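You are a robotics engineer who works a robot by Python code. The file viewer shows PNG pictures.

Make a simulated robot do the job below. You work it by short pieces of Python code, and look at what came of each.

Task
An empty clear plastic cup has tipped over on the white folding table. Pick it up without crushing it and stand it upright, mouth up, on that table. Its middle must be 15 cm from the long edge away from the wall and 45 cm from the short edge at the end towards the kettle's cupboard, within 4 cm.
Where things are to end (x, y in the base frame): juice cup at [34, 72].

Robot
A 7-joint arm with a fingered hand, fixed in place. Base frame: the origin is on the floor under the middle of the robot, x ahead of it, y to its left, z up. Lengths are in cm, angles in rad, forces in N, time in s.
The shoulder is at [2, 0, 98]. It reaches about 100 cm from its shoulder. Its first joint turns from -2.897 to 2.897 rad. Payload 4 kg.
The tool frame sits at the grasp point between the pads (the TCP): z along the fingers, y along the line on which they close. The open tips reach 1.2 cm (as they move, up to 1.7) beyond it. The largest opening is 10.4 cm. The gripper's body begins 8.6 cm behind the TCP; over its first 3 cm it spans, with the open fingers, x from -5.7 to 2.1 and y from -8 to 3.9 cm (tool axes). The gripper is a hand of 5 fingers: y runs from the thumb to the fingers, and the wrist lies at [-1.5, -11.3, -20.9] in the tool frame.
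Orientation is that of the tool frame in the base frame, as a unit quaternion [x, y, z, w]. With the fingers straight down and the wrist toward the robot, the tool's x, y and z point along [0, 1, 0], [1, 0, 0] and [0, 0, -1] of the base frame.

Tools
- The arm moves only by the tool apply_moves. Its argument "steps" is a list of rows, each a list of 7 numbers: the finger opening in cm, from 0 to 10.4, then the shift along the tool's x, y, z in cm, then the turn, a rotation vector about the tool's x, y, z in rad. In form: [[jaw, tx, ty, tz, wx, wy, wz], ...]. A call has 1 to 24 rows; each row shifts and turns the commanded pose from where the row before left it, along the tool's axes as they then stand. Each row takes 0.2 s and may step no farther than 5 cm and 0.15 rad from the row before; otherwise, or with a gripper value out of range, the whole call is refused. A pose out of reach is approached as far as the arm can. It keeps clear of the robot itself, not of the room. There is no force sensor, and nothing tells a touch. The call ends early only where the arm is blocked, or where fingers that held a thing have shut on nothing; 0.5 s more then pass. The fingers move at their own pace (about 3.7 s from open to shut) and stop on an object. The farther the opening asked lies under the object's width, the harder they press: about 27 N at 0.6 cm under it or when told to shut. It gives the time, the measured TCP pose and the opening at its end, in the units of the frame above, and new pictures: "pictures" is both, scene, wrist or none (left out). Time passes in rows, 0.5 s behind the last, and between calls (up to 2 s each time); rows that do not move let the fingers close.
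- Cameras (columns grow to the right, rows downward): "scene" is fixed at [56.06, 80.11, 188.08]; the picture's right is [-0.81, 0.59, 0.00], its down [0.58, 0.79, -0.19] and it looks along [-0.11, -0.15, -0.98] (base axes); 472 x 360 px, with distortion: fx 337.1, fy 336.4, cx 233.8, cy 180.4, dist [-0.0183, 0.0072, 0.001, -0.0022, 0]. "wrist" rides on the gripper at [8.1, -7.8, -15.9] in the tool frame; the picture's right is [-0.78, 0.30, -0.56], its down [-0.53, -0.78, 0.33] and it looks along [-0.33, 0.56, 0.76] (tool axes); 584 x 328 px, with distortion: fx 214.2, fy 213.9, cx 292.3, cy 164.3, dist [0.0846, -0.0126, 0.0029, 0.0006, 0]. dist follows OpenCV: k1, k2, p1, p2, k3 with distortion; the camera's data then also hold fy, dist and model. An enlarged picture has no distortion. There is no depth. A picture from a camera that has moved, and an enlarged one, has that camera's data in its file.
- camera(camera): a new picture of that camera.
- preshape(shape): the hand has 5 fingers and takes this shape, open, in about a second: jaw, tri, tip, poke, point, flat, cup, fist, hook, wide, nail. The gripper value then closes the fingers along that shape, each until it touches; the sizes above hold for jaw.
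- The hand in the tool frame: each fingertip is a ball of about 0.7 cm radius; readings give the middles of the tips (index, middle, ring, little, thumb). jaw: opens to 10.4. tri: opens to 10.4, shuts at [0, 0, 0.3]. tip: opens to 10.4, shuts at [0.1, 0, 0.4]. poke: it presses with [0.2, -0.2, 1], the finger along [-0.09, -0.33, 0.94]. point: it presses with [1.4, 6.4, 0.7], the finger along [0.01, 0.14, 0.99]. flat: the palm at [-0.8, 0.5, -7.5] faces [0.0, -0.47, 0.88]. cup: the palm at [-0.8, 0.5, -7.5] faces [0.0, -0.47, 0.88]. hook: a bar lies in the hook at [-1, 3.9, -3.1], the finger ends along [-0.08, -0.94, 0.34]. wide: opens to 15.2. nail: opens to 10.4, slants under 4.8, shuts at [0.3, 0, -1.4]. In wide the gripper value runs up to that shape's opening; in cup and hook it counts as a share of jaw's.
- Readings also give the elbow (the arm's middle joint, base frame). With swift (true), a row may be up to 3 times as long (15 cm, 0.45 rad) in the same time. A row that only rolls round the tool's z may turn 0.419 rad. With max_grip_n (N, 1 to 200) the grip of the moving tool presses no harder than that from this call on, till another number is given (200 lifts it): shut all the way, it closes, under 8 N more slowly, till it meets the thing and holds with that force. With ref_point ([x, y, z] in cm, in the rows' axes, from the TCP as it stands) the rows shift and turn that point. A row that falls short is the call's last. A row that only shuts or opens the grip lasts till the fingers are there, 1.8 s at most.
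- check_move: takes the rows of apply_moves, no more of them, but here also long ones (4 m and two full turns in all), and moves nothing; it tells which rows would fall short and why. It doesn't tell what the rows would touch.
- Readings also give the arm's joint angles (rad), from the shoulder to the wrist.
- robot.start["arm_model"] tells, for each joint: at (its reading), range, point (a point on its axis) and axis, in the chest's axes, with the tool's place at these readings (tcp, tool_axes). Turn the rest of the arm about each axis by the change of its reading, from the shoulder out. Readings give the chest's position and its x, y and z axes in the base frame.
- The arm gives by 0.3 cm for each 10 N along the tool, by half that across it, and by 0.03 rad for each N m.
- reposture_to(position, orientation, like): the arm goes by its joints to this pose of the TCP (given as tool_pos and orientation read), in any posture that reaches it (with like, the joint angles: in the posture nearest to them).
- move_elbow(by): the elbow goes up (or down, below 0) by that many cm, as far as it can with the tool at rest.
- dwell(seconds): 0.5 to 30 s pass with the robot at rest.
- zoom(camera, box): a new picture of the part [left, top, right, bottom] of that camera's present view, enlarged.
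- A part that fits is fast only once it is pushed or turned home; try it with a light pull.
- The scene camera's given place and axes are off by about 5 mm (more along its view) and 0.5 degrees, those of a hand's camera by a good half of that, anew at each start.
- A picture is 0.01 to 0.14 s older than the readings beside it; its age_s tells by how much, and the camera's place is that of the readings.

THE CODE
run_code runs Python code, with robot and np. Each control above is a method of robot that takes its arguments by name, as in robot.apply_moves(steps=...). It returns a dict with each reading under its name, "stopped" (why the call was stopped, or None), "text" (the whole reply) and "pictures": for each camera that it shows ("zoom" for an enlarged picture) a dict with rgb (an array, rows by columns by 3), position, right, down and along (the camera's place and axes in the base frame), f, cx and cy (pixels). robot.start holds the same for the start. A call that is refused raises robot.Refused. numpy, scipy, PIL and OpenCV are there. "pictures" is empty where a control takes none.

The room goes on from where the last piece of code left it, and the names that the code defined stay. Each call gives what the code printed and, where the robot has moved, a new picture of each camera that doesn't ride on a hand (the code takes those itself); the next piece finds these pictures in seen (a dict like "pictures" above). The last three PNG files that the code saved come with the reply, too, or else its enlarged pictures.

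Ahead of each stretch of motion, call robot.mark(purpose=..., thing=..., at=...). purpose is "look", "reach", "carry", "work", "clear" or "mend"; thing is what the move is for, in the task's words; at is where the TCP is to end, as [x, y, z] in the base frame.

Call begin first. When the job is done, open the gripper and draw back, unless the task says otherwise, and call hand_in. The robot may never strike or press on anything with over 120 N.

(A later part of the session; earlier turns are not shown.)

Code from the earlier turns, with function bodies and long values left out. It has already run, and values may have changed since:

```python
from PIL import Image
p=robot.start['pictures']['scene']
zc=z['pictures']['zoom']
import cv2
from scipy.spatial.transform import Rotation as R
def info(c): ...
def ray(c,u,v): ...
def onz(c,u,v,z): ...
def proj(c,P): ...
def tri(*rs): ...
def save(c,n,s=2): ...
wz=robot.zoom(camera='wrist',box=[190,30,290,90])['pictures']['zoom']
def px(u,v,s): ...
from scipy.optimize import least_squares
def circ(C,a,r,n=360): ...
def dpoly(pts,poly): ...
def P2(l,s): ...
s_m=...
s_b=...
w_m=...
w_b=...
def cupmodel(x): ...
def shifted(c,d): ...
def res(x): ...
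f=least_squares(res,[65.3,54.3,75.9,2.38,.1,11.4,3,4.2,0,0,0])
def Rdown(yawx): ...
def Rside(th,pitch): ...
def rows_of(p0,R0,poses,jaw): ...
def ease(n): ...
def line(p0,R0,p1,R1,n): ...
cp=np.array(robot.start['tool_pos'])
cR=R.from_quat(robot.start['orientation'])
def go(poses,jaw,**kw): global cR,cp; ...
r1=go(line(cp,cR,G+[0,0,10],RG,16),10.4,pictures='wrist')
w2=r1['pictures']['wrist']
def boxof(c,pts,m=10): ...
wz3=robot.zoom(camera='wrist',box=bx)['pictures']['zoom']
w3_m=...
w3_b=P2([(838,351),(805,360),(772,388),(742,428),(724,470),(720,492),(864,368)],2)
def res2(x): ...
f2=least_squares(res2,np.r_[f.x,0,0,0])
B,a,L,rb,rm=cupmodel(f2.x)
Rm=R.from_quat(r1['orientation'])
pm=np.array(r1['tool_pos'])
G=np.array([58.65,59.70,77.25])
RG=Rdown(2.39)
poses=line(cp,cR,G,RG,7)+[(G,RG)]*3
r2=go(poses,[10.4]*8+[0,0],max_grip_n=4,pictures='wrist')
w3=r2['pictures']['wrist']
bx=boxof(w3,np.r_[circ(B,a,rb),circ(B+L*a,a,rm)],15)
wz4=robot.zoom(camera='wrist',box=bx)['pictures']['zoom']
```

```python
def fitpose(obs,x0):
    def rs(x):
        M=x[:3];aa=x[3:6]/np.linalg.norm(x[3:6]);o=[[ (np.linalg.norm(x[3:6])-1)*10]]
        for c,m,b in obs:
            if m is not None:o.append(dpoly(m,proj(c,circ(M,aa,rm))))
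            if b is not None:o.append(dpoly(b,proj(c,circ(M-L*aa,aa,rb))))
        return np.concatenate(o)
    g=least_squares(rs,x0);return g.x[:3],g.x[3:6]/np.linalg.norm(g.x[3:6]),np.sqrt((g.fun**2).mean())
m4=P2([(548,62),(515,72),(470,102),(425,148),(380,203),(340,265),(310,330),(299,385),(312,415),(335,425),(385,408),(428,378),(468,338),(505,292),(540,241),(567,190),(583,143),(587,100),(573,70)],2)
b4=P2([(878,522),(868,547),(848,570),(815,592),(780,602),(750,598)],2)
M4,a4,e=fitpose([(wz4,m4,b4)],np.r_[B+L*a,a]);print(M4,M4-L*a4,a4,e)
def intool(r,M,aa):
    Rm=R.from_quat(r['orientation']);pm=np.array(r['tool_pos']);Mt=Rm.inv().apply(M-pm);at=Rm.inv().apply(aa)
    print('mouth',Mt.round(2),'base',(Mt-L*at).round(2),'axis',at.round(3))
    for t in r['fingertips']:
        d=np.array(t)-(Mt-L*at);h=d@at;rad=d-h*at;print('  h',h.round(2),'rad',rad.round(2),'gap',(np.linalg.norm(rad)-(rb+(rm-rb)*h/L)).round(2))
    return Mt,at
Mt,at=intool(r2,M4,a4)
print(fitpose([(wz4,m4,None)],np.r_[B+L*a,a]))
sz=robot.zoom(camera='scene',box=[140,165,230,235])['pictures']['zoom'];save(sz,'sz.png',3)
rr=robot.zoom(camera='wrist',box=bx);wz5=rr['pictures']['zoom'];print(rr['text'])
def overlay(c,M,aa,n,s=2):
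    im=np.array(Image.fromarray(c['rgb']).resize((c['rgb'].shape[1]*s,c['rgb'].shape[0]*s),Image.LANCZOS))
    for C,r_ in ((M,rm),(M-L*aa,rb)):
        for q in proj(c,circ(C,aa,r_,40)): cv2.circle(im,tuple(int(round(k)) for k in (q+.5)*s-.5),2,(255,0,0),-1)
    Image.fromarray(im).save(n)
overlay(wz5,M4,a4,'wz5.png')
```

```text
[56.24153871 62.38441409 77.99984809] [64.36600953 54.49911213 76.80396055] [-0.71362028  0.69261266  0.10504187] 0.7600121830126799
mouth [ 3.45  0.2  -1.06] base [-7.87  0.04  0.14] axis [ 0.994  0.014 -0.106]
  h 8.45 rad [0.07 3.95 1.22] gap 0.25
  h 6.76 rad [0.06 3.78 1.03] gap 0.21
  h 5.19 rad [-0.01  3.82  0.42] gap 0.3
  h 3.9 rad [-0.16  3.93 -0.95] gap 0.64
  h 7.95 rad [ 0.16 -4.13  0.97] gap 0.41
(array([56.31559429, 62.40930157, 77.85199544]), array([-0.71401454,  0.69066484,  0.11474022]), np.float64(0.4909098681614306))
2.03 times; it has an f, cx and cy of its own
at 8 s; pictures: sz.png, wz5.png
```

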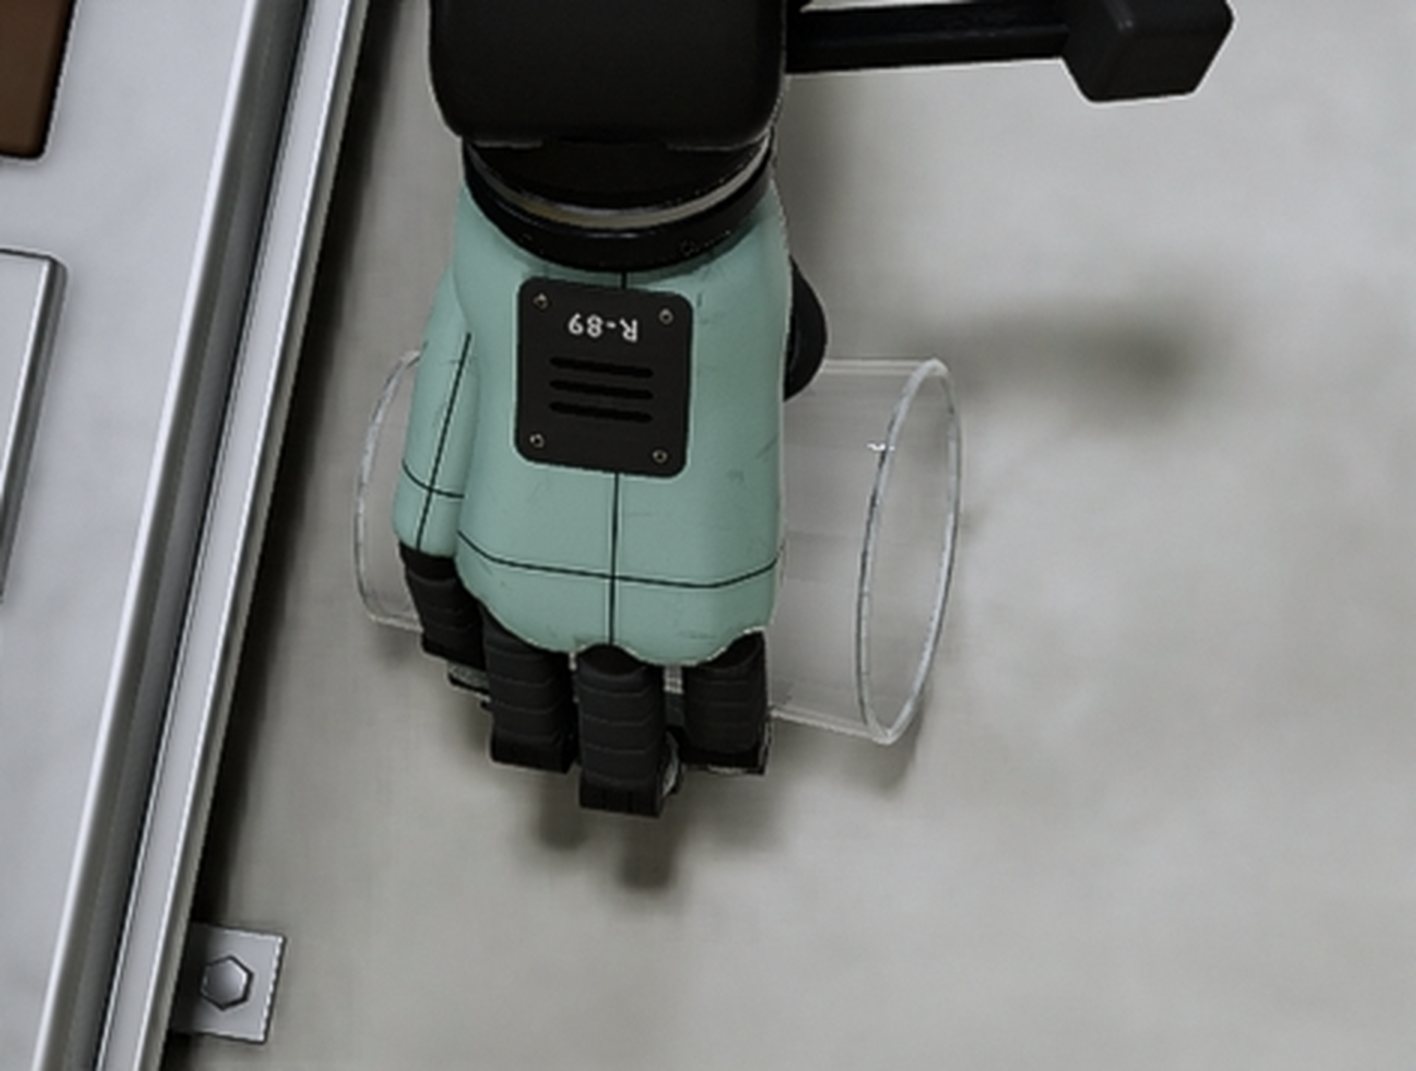

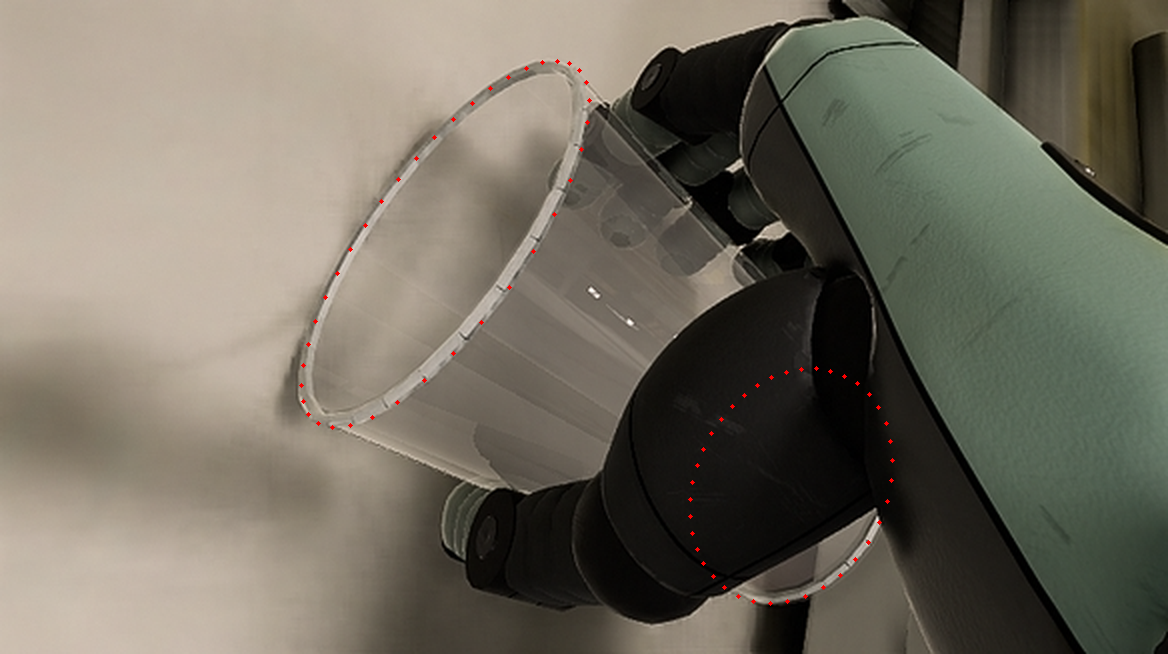

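```python
ZT=73.9
def place_pose(Mt,at,th,zb):
    R0=Rside(np.radians(th),0);v=R0.apply(at);ax=np.cross(v,[0,0,1.]);Rc=R.from_rotvec(ax/np.linalg.norm(ax)*np.arccos(v[2]))*R0
    return np.array([34.3,71.8,zb])-Rc.apply(Mt-L*at),Rc
am=robot.start['arm_model']
def fk(q):
    Rr=R.identity();t=np.zeros(3);pts=[]
    for i in range(7):
        pt=np.array(am['point'][i]);pts.append(Rr.apply(pt)+t+[0,0,98]);Ri=R.from_rotvec(np.array(am['axis'][i])*(q[i]-am['at'][i]))
        t=t+Rr.apply(pt-Ri.apply(pt));Rr=Rr*Ri
    return Rr.apply(am['tcp'])+t+[0,0,98],Rr*R.from_matrix(np.array(am['tool_axes']).T),pts
def ik(q0,p1,R1):
    def rs(q):
        pp,RR,_=fk(q);return np.r_[pp-p1,30*(R1.inv()*RR).as_rotvec(),0.3*(q-q0)]
    return least_squares(rs,q0).x
def carry(th):
    PP,RP=place_pose(Mt,at,th,ZT+3.5)
    P0,P1,P2_,P3=cp,cp+[-1,1,14],PP+[2,-1,8],PP
    rv=(cR.inv()*RP).as_rotvec();n=24;out=[]
    for i,s in enumerate(ease(n)):
        k=np.clip((i+1-3)/20,0,1);k=k*k*(3-2*k)
        out.append(((1-s)**3*P0+3*s*(1-s)**2*P1+3*s*s*(1-s)*P2_+s**3*P3,cR*R.from_rotvec(rv*k)))
    return out
for th in (90,105):
    poses=carry(th);q=np.array(r2['joint angles'])
    for p1,R1 in poses[1::2]:
        q=ik(q,p1,R1);pts=fk(q)[2];low=circ(p1+R1.apply(Mt-L*at),R1.apply(at),rb)[:,2].min()
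        print(p1.round(1),q.round(2),'wrist',pts[5].round(1),'elbow',pts[3].round(0),'cup low',low.round(1))
    print(robot.check_move(steps=rows_of(cp,cR,poses,0))['text'])
```

```text
[58.6 59.8 78.1] [-0.67  1.21  0.33  0.73 -0.42  0.59  0.15] wrist [51.9 50.4 99. ] elbow [ 30.  22. 111.] cup low 74.9
[58.1 60.1 80.2] [-0.68  1.18  0.34  0.74 -0.41  0.61  0.16] wrist [ 51.5  50.6 101. ] elbow [ 29.  22. 113.] cup low 77.0
[56.8 60.8 82.9] [-0.66  1.11  0.35  0.81 -0.38  0.58  0.21] wrist [ 50.5  50.  103.3] elbow [ 29.  21. 115.] cup low 79.2
[54.4 62.1 85.8] [-0.65  1.03  0.37  0.93 -0.33  0.47  0.32] wrist [ 48.5  49.1 104.8] elbow [ 28.  20. 118.] cup low 81.1
[50.9 63.9 88.1] [-0.66  0.95  0.36  1.08 -0.25  0.3   0.46] wrist [ 45.1  48.3 105.1] elbow [ 26.  19. 120.] cup low 82.3
[46.8 66.1 89.5] [-0.71  0.88  0.32  1.24 -0.13  0.07  0.6 ] wrist [ 40.7  47.9 103.7] elbow [ 24.  19. 122.] cup low 82.6
[42.6 68.2 89.9] [-0.78  0.86  0.28  1.37  0.03 -0.19  0.69] wrist [ 35.7  48.1 100.7] elbow [ 22.  20. 123.] cup low 82.2
[38.9 70.1 89.4] [-0.83  0.89  0.32  1.46  0.15 -0.45  0.76] wrist [30.9 48.8 96.7] elbow [ 22.  22. 122.] cup low 81.3
[36.4 71.4 88.3] [-0.86  0.97  0.37  1.48  0.21 -0.69  0.85] wrist [27.  49.9 92.5] elbow [ 22.  24. 120.] cup low 80.1
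[34.9 72.1 86.9] [-0.88  1.05  0.4   1.47  0.23 -0.86  0.93] wrist [24.3 50.8 88.8] elbow [ 23.  25. 117.] cup low 78.8
[34.3 72.4 85.7] [-0.9   1.1   0.42  1.46  0.24 -0.95  0.98] wrist [23.  51.4 86.4] elbow [ 23.  27. 115.] cup low 77.8
[34.1 72.5 85.2] [-0.9   1.12  0.43  1.45  0.23 -0.97  0.99] wrist [22.8 51.5 85.8] elbow [ 23.  27. 115.] cup low 77.4
every row is in reach
fingertips at the last pose, as now bent (base frame): [[38.2, 73.0, 85.7], [38.1, 72.8, 84.0], [38.1, 72.3, 82.5], [38.2, 70.9, 81.1], [30.1, 72.8, 85.2]]
[58.6 59.8 78.1] [-0.67  1.21  0.33  0.73 -0.42  0.59  0.15] wrist [51.9 50.4 99. ] elbow [ 30.  22. 111.] cup low 74.9
[58.1 60.1 80.2] [-0.68  1.18  0.34  0.74 -0.41  0.62  0.15] wrist [ 51.5  50.6 101. ] elbow [ 29.  22. 113.] cup low 77.0
[56.8 60.8 82.9] [-0.66  1.12  0.37  0.79 -0.38  0.6   0.18] wrist [ 50.8  50.  103.4] elbow [ 29.  21. 114.] cup low 79.2
[54.4 62.1 85.8] [-0.63  1.05  0.42  0.89 -0.32  0.53  0.25] wrist [ 49.4  49.1 105.1] elbow [ 29.  19. 117.] cup low 81.0
[50.9 63.9 88.1] [-0.6   0.99  0.47  1.02 -0.24  0.39  0.33] wrist [ 46.8  48.3 105.6] elbow [ 28.  18. 119.] cup low 82.2
[46.7 66.1 89.5] [-0.57  0.95  0.54  1.17 -0.15  0.2   0.42] wrist [ 43.3  47.7 104.3] elbow [ 28.  17. 120.] cup low 82.6
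[42.4 68.2 89.9] [-0.54  0.96  0.64  1.3  -0.08 -0.03  0.49] wrist [ 39.2  47.5 101.4] elbow [ 29.  16. 120.] cup low 82.2
[38.8 70.  89.4] [-0.51  1.03  0.75  1.4  -0.08 -0.27  0.56] wrist [35.2 47.8 97.3] elbow [ 30.  16. 117.] cup low 81.3
[36.2 71.3 88.3] [-0.5   1.14  0.84  1.44 -0.13 -0.49  0.64] wrist [32.  48.3 92.9] elbow [ 32.  17. 114.] cup low 80.1
[34.7 72.1 86.9] [-0.5   1.25  0.9   1.45 -0.2  -0.64  0.71] wrist [29.8 48.8 89. ] elbow [ 34.  17. 110.] cup low 78.8
[34.1 72.4 85.7] [-0.51  1.32  0.92  1.44 -0.25 -0.72  0.75] wrist [28.7 49.1 86.4] elbow [ 34.  18. 107.] cup low 77.8
[34.  72.4 85.2] [-0.51  1.34  0.92  1.44 -0.26 -0.74  0.76] wrist [28.4 49.2 85.8] elbow [ 34.  18. 107.] cup low 77.4
every row is in reach
fingertips at the last pose, as now bent (base frame): [[37.8, 74.0, 85.7], [37.7, 73.7, 84.1], [37.8, 73.2, 82.5], [38.3, 71.9, 81.1], [30.0, 71.7, 85.2]]
at 8 s; pictures: scene
```

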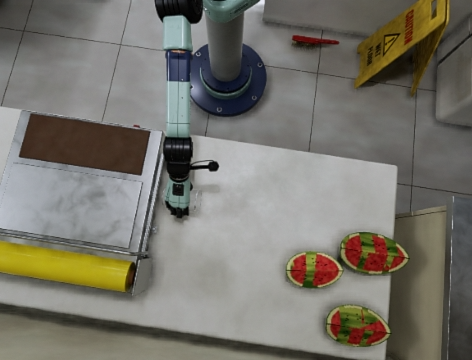

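```python
TH=100
PF,RP=place_pose(Mt,at,TH,ZT)
robot.mark(purpose='carry',thing='clear plastic cup',at=[float(q) for q in PF])
r3=go(carry(TH),0,max_grip_n=4,pictures='wrist')
w6=r3['pictures']['wrist'];save(w6,'w6.png')
wz6=robot.zoom(camera='wrist',box=bx)['pictures']['zoom']
Rm=R.from_quat(r3['orientation']);pm=np.array(r3['tool_pos'])
M6=pm+Rm.apply(Mt);a6=Rm.apply(at);print(M6,a6)
overlay(wz6,M6,a6,'wz6.png')
sb=boxof(p,np.r_[circ(M6,a6,rm),circ(M6-L*a6,a6,rb)],25)
sz6=robot.zoom(camera='scene',box=sb)['pictures']['zoom'];overlay(shifted(sz6,f2.x[8:11]),M6,a6,'sz6.png',3)
```

```text
max step 2.48 0.117
time_s: 13.0
tool_pos: [34.08, 72.36, 85.1]
orientation: [0.477, 0.572, 0.431, -0.51]
width: 6.35
shape: jaw
fingertips: [[0.6, 4.11, 0.47], [-1.09, 3.92, 0.46], [-2.72, 3.94, 0.01], [-4.15, 4.03, -1.22], [0.11, -4.05, 0.27]]
joint angles: [-0.632, 1.237, 0.75, 1.454, -0.103, -0.843, 0.855]
elbow: [31.3, 21.19, 110.27]
joints allow a turn about the tool's z of: [1.047, -6.283]
chest position: [-0.02, -0.01, 97.97]
chest axes: [[1.0, 0.0, 0.0], [0.0, 1.0, 0.0], [0.0, 0.0, 1.0]] 
stopped None cmd [34.02921114 72.45483506 85.24183992] [ 0.474  0.573  0.434 -0.509]
[34.37471129 71.72008935 88.6438432 ] [0.00684721 0.0042515  0.99996752]
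at 13 s; pictures: scene, w6.png, wz6.png, sz6.png
```

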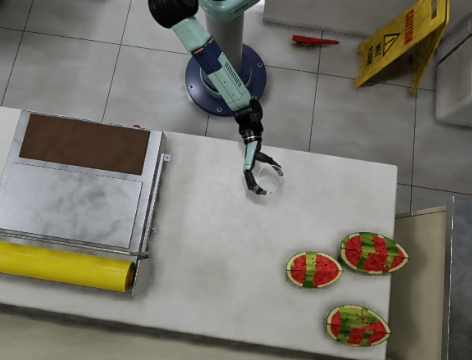

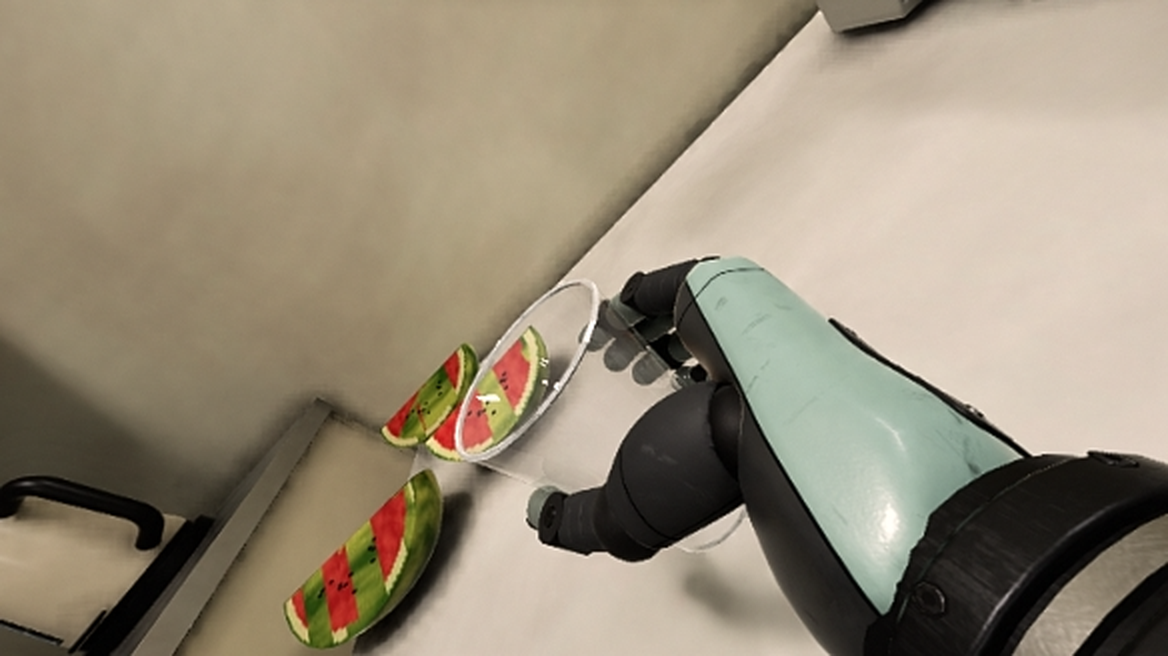

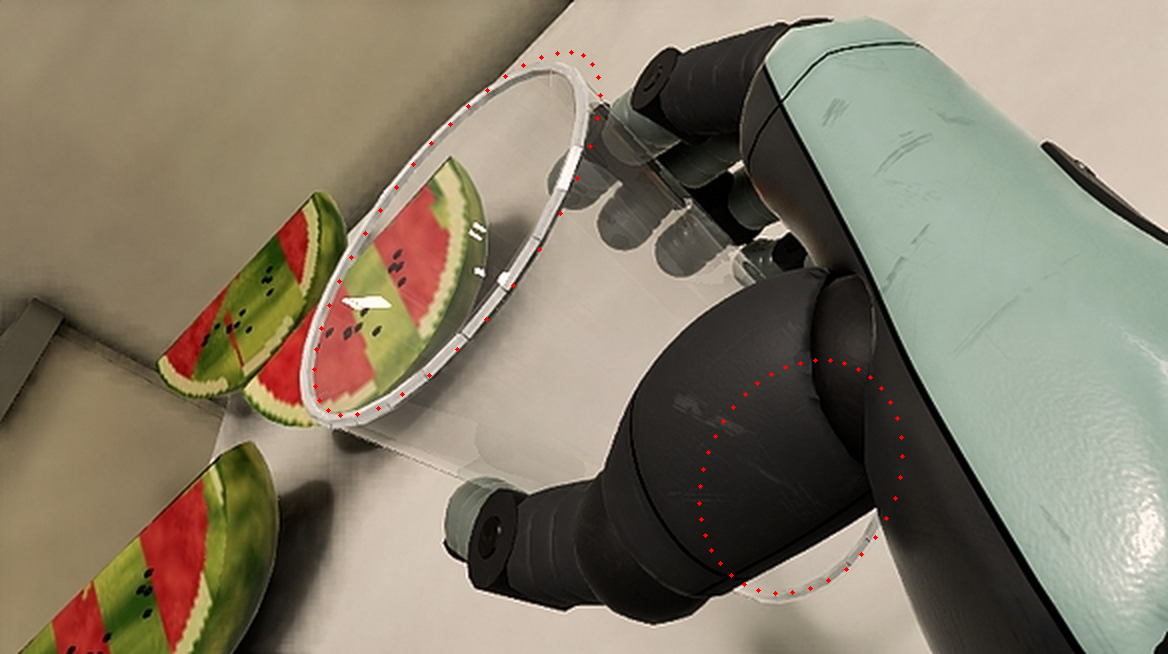

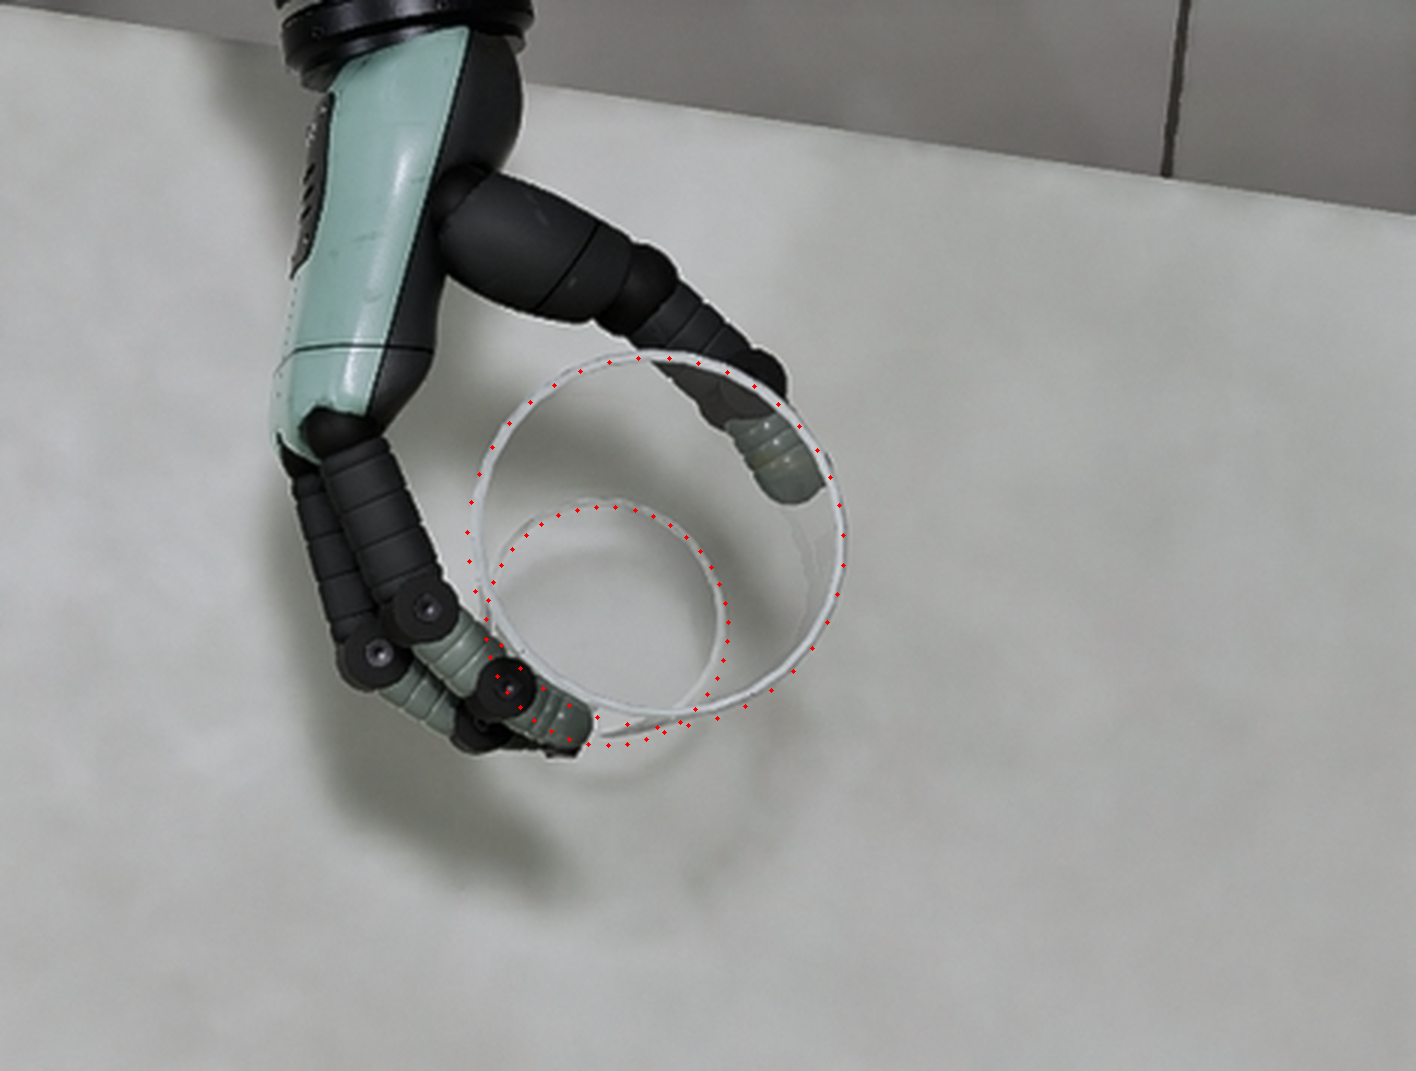

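```python
PF=cp+[0,0,-3.7]
robot.mark(purpose='carry',thing='clear plastic cup',at=[float(q) for q in PF])
r4=go(line(cp,cR,PF,cR,6),0,max_grip_n=4)
wz7=robot.zoom(camera='wrist',box=bx)['pictures']['zoom'];save(wz7,'wz7.png')
sz7=robot.zoom(camera='scene',box=sb)['pictures']['zoom'];save(sz7,'sz7.png',3)
wz8=robot.zoom(camera='wrist',box=[310,235,400,295])['pictures']['zoom'];save(wz8,'wz8.png')
```

```text
max step 0.89 0.0
time_s: 14.4
tool_pos: [34.02, 72.4, 81.45]
orientation: [0.477, 0.572, 0.431, -0.51]
width: 6.35
shape: jaw
fingertips: [[0.6, 4.11, 0.47], [-1.09, 3.92, 0.46], [-2.72, 3.94, 0.01], [-4.15, 4.03, -1.22], [0.11, -4.05, 0.27]]
joint angles: [-0.644, 1.314, 0.733, 1.417, -0.157, -0.874, 0.876]
elbow: [31.42, 22.37, 107.53]
joints allow a turn about the tool's z of: [3.491, -6.283]
chest position: [-0.02, -0.01, 97.97]
chest axes: [[1.0, 0.0, 0.0], [0.0, 1.0, 0.0], [0.0, 0.0, 1.0]] 
stopped None cmd [34.02921114 72.45483506 81.54183992] [ 0.474  0.573  0.434 -0.509]
at 14 s; pictures: scene, wz7.png, sz7.png, wz8.png
```

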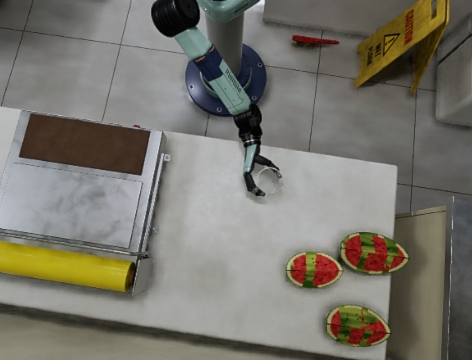

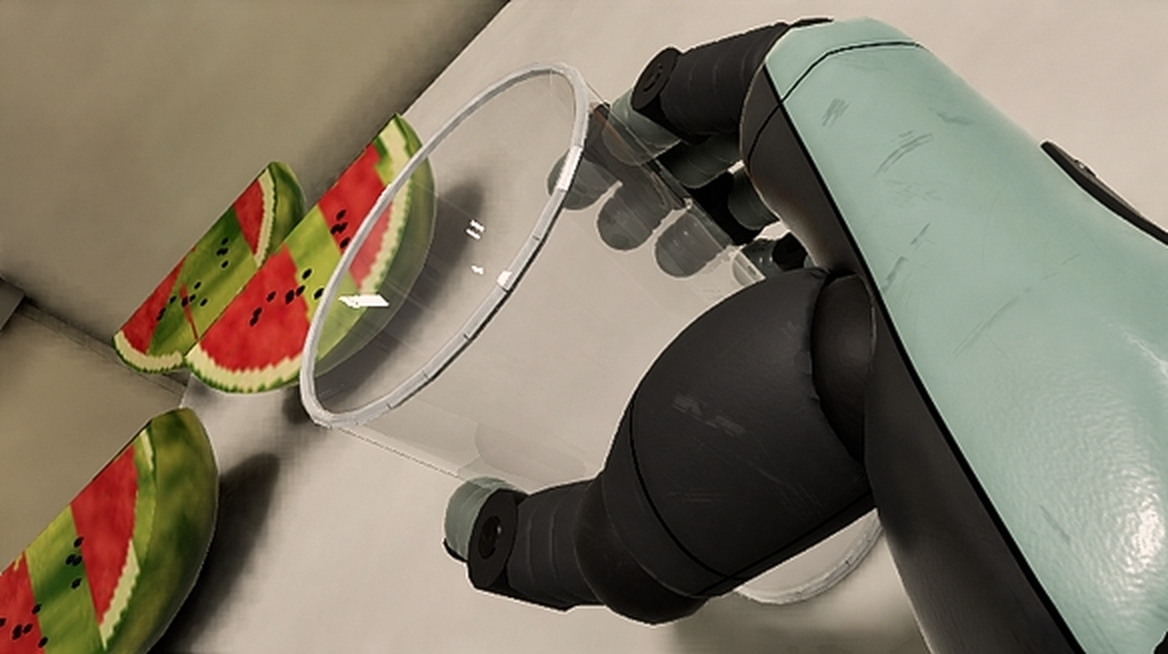

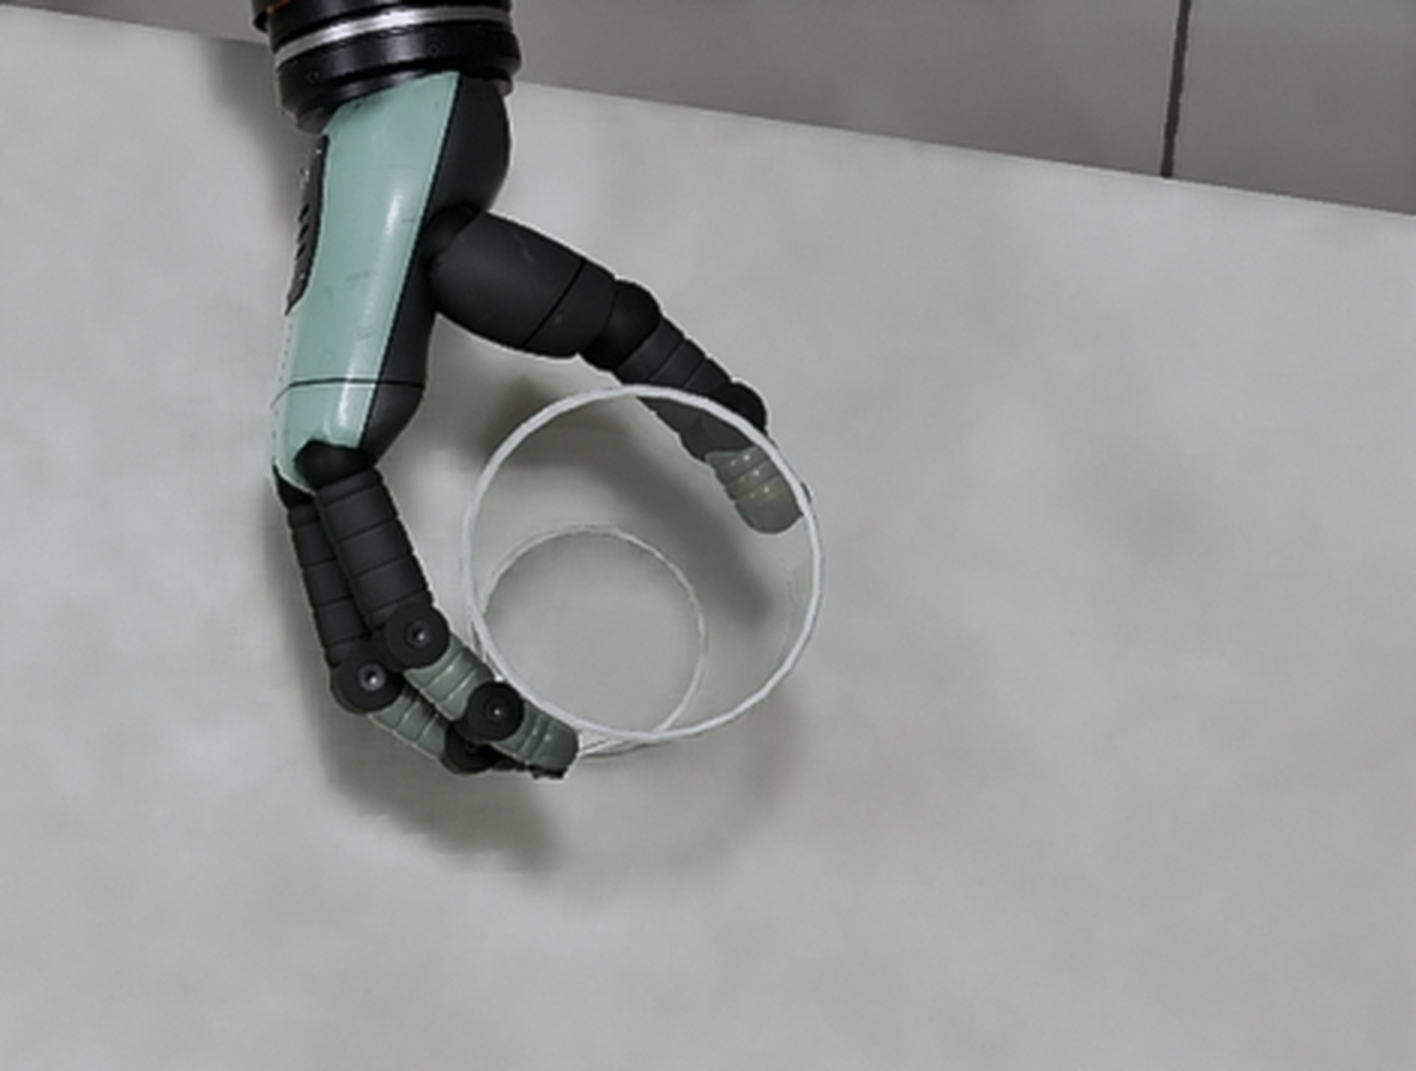

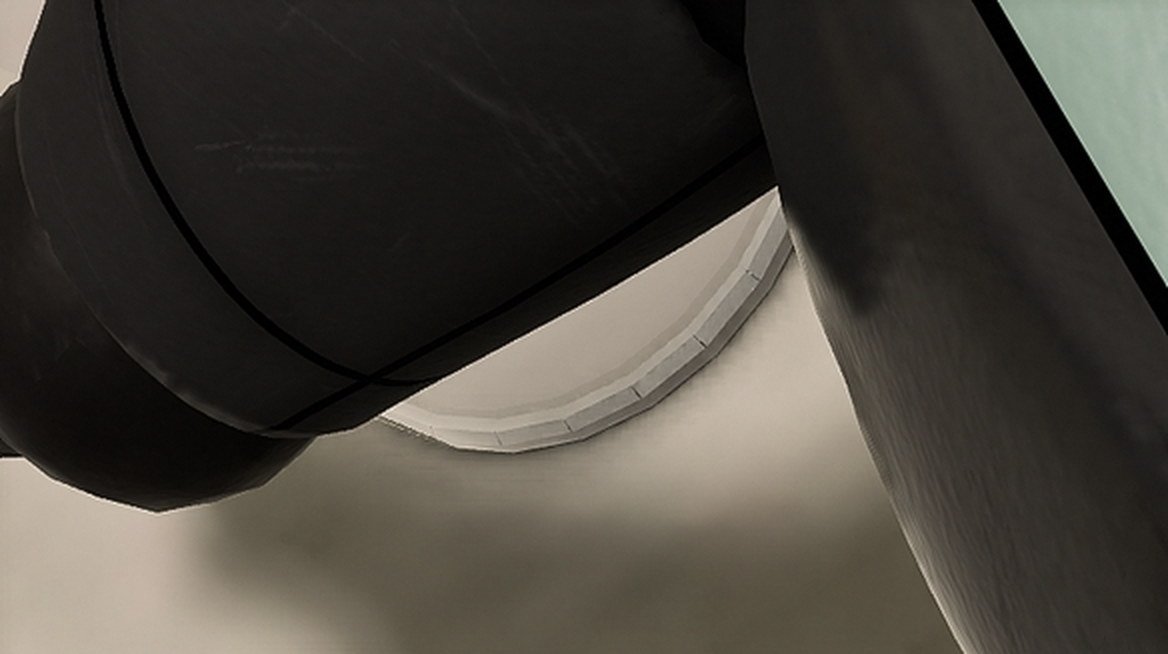

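```python
zt=cR.apply([0,0,1.])
PE=cp-13*zt+[0,0,9]
robot.mark(purpose='clear',thing='clear plastic cup',at=[float(q) for q in PE])
P0,P1,P2_,P3=cp,cp-8*zt,cp-12*zt+[0,0,2],PE
poses=[(cp,cR)]+[((1-s)**3*P0+3*s*(1-s)**2*P1+3*s*s*(1-s)*P2_+s**3*P3,cR) for s in ease(11)]
chk=robot.check_move(steps=rows_of(cp,cR,poses,10.4));print(chk['text'])
if 'every row is in reach' in chk['text']:
    r5=go(poses[:1],10.4)
    if r5['width']>10.0:
        r5=go(poses[1:],10.4,pictures='wrist')
        w9=r5['pictures']['wrist'];save(w9,'w9.png')
        up=np.array([0,0,1.]);C=np.array([34.3,71.8,73.9])
        wz9=robot.zoom(camera='wrist',box=boxof(w9,np.r_[circ(C,up,rb),circ(C+L*up,up,rm)],12))['pictures']['zoom'];save(wz9,'wz9.png')
        sz9=robot.zoom(camera='scene',box=sb)['pictures']['zoom'];save(sz9,'sz9.png',3)
```

```text
every row is in reach
fingertips at the last pose, as now bent (base frame): [[40.3, 60.9, 92.4], [40.1, 60.7, 90.7], [40.2, 60.1, 89.2], [40.6, 58.8, 87.8], [32.3, 59.3, 91.7]]
max step 0.0 0.0
time_s: 15.8
tool_pos: [34.04, 72.39, 81.45]
orientation: [0.477, 0.572, 0.431, -0.51]
width: 10.11
shape: jaw
fingertips: [[0.68, 5.72, 0.27], [-1.01, 5.91, 0.39], [-2.8, 6.0, 0.01], [-4.18, 5.37, -1.71], [-0.04, -5.97, 0.13]]
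joint angles: [-0.644, 1.314, 0.733, 1.417, -0.155, -0.874, 0.876]
elbow: [31.42, 22.37, 107.53]
joints allow a turn about the tool's z of: [3.491, -6.283]
chest position: [-0.02, -0.01, 97.97]
chest axes: [[1.0, 0.0, 0.0], [0.0, 1.0, 0.0], [0.0, 0.0, 1.0]] 
stopped None cmd [34.02921114 72.45483506 81.54183992] [ 0.474  0.573  0.434 -0.509]
max step 2.25 0.0
time_s: 18.3
tool_pos: [36.3, 59.75, 91.96]
orientation: [0.477, 0.571, 0.432, -0.51]
width: 10.11
shape: jaw
fingertips: [[0.68, 5.72, 0.27], [-1.01, 5.91, 0.39], [-2.69, 5.98, 0.01], [-4.18, 5.37, -1.71], [-0.04, -5.97, 0.13]]
joint angles: [-0.333, 0.976, 0.803, 1.84, -0.183, -0.866, 0.958]
elbow: [31.6, 10.34, 119.31]
joints allow a turn about the tool's z of: [3.665, -5.061]
chest position: [-0.02, -0.01, 97.97]
chest axes: [[1.0, 0.0, 0.0], [0.0, 1.0, 0.0], [0.0, 0.0, 1.0]] 
stopped None cmd [36.26445593 59.72251922 91.91727226] [ 0.474  0.573  0.434 -0.509]
at 18 s; pictures: scene, w9.png, wz9.png, sz9.png
```

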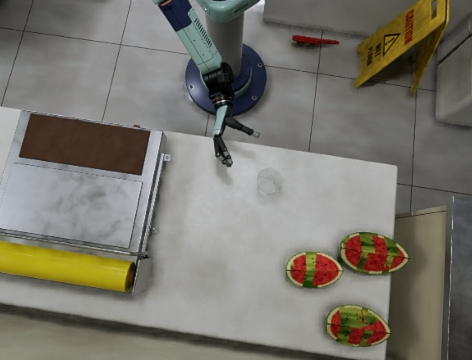

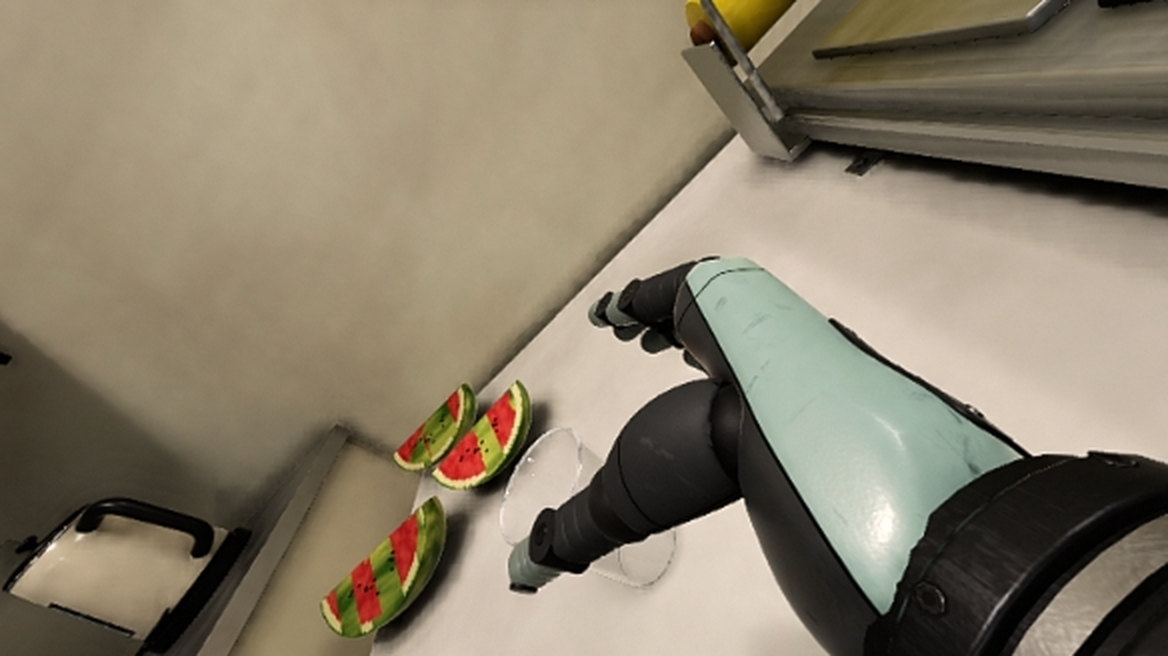

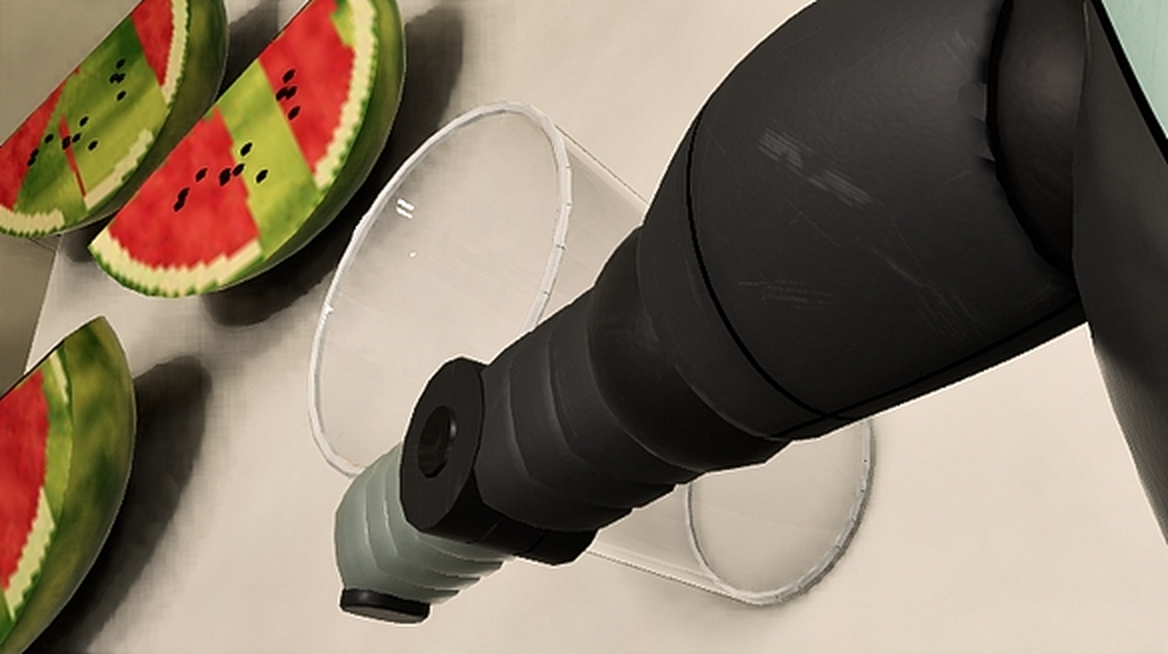

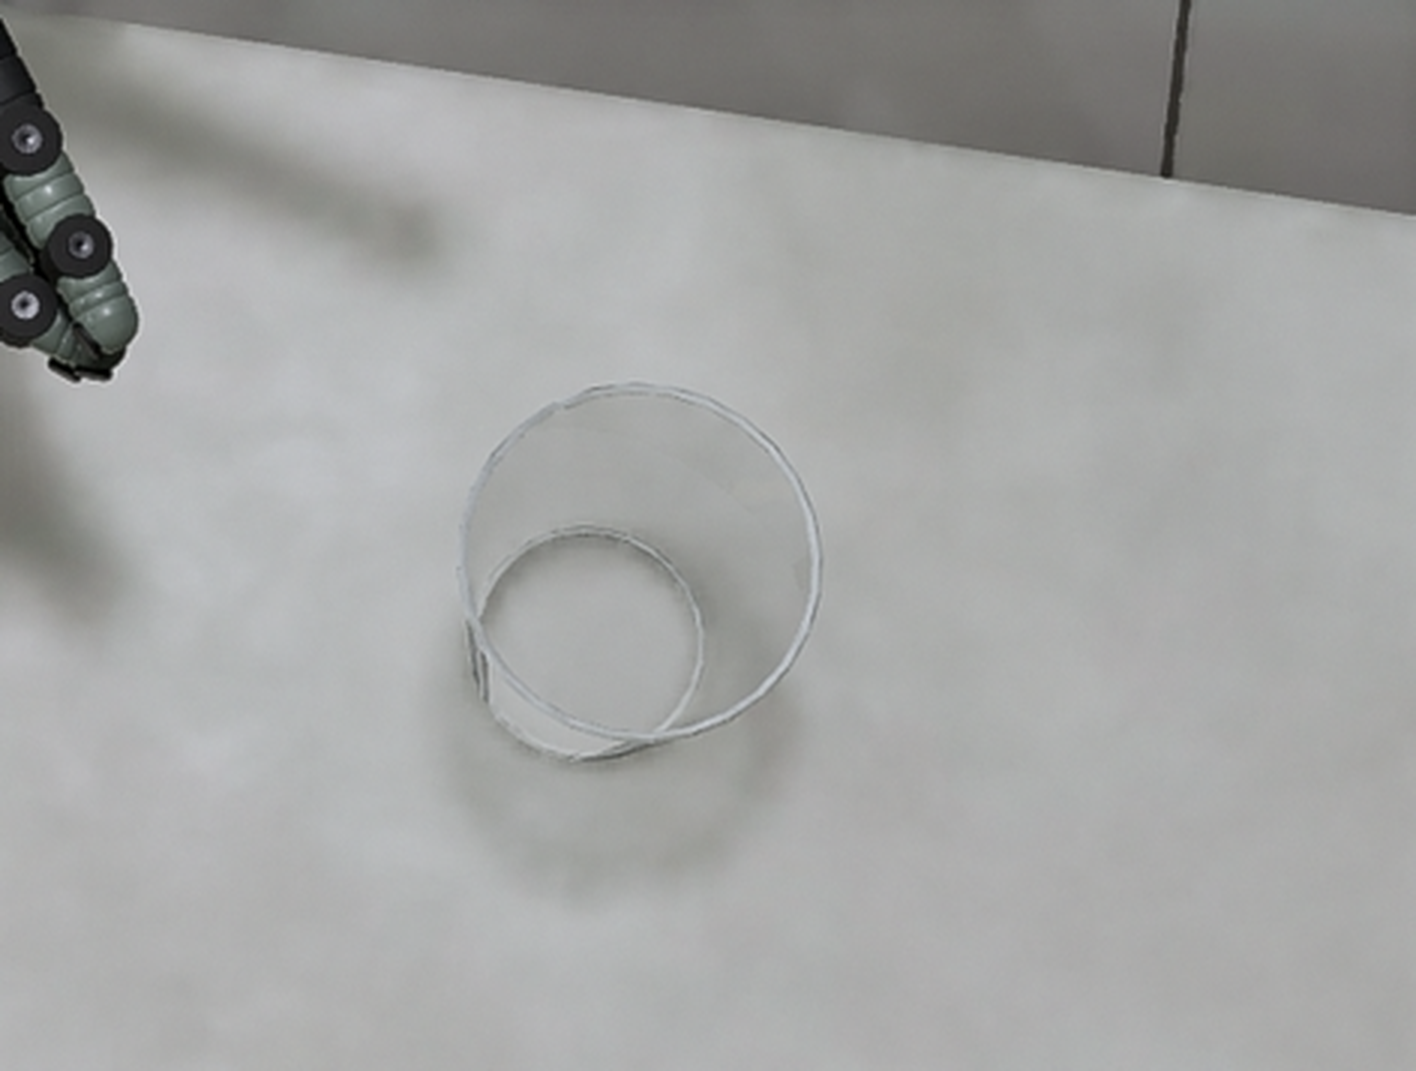

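```python
ZT=73.8
e1=onz(p,*px(505,393,3),ZT); cn=onz(p,*px(1192,496,3),ZT); e2=onz(p,*px(1158,1070,3),ZT)
u=(e1-cn)/np.linalg.norm(e1-cn); v=(e2-cn)/np.linalg.norm(e2-cn)
Cb=onz(sz9,*px(587,643,3),ZT)
print(Cb,Cb+f2.x[8:11],'from long edge',np.linalg.norm(np.cross(Cb-cn,u)),'from short edge',np.linalg.norm(np.cross(Cb-cn,v)))
m9=P2([(505,102),(460,117),(400,170),(350,245),(318,325),(310,410),(330,460),(548,302),(566,246),(572,180),(555,125)],2)
b9=P2([(871,440),(866,500),(838,560),(800,592),(760,603),(715,585),(690,540),(686,500)],2)
print(fitpose([(wz9,m9,b9)],np.r_[34.3,71.8,85.2,0,0.01,1]))
```

```text
[35.47546437 70.89555251 73.8       ] [34.37621664 71.48258588 73.99557322] from long edge 14.59304809105327 from short edge 44.52956080349109
(array([34.00733566, 71.505318  , 85.14412714]), array([-4.93649857e-05, -1.08534538e-02,  9.99941098e-01]), np.float64(0.4436279087664771))
at 18 s; pictures: none, as the robot has not moved
```

Request:
hand_in()

```text
Handed in.
```

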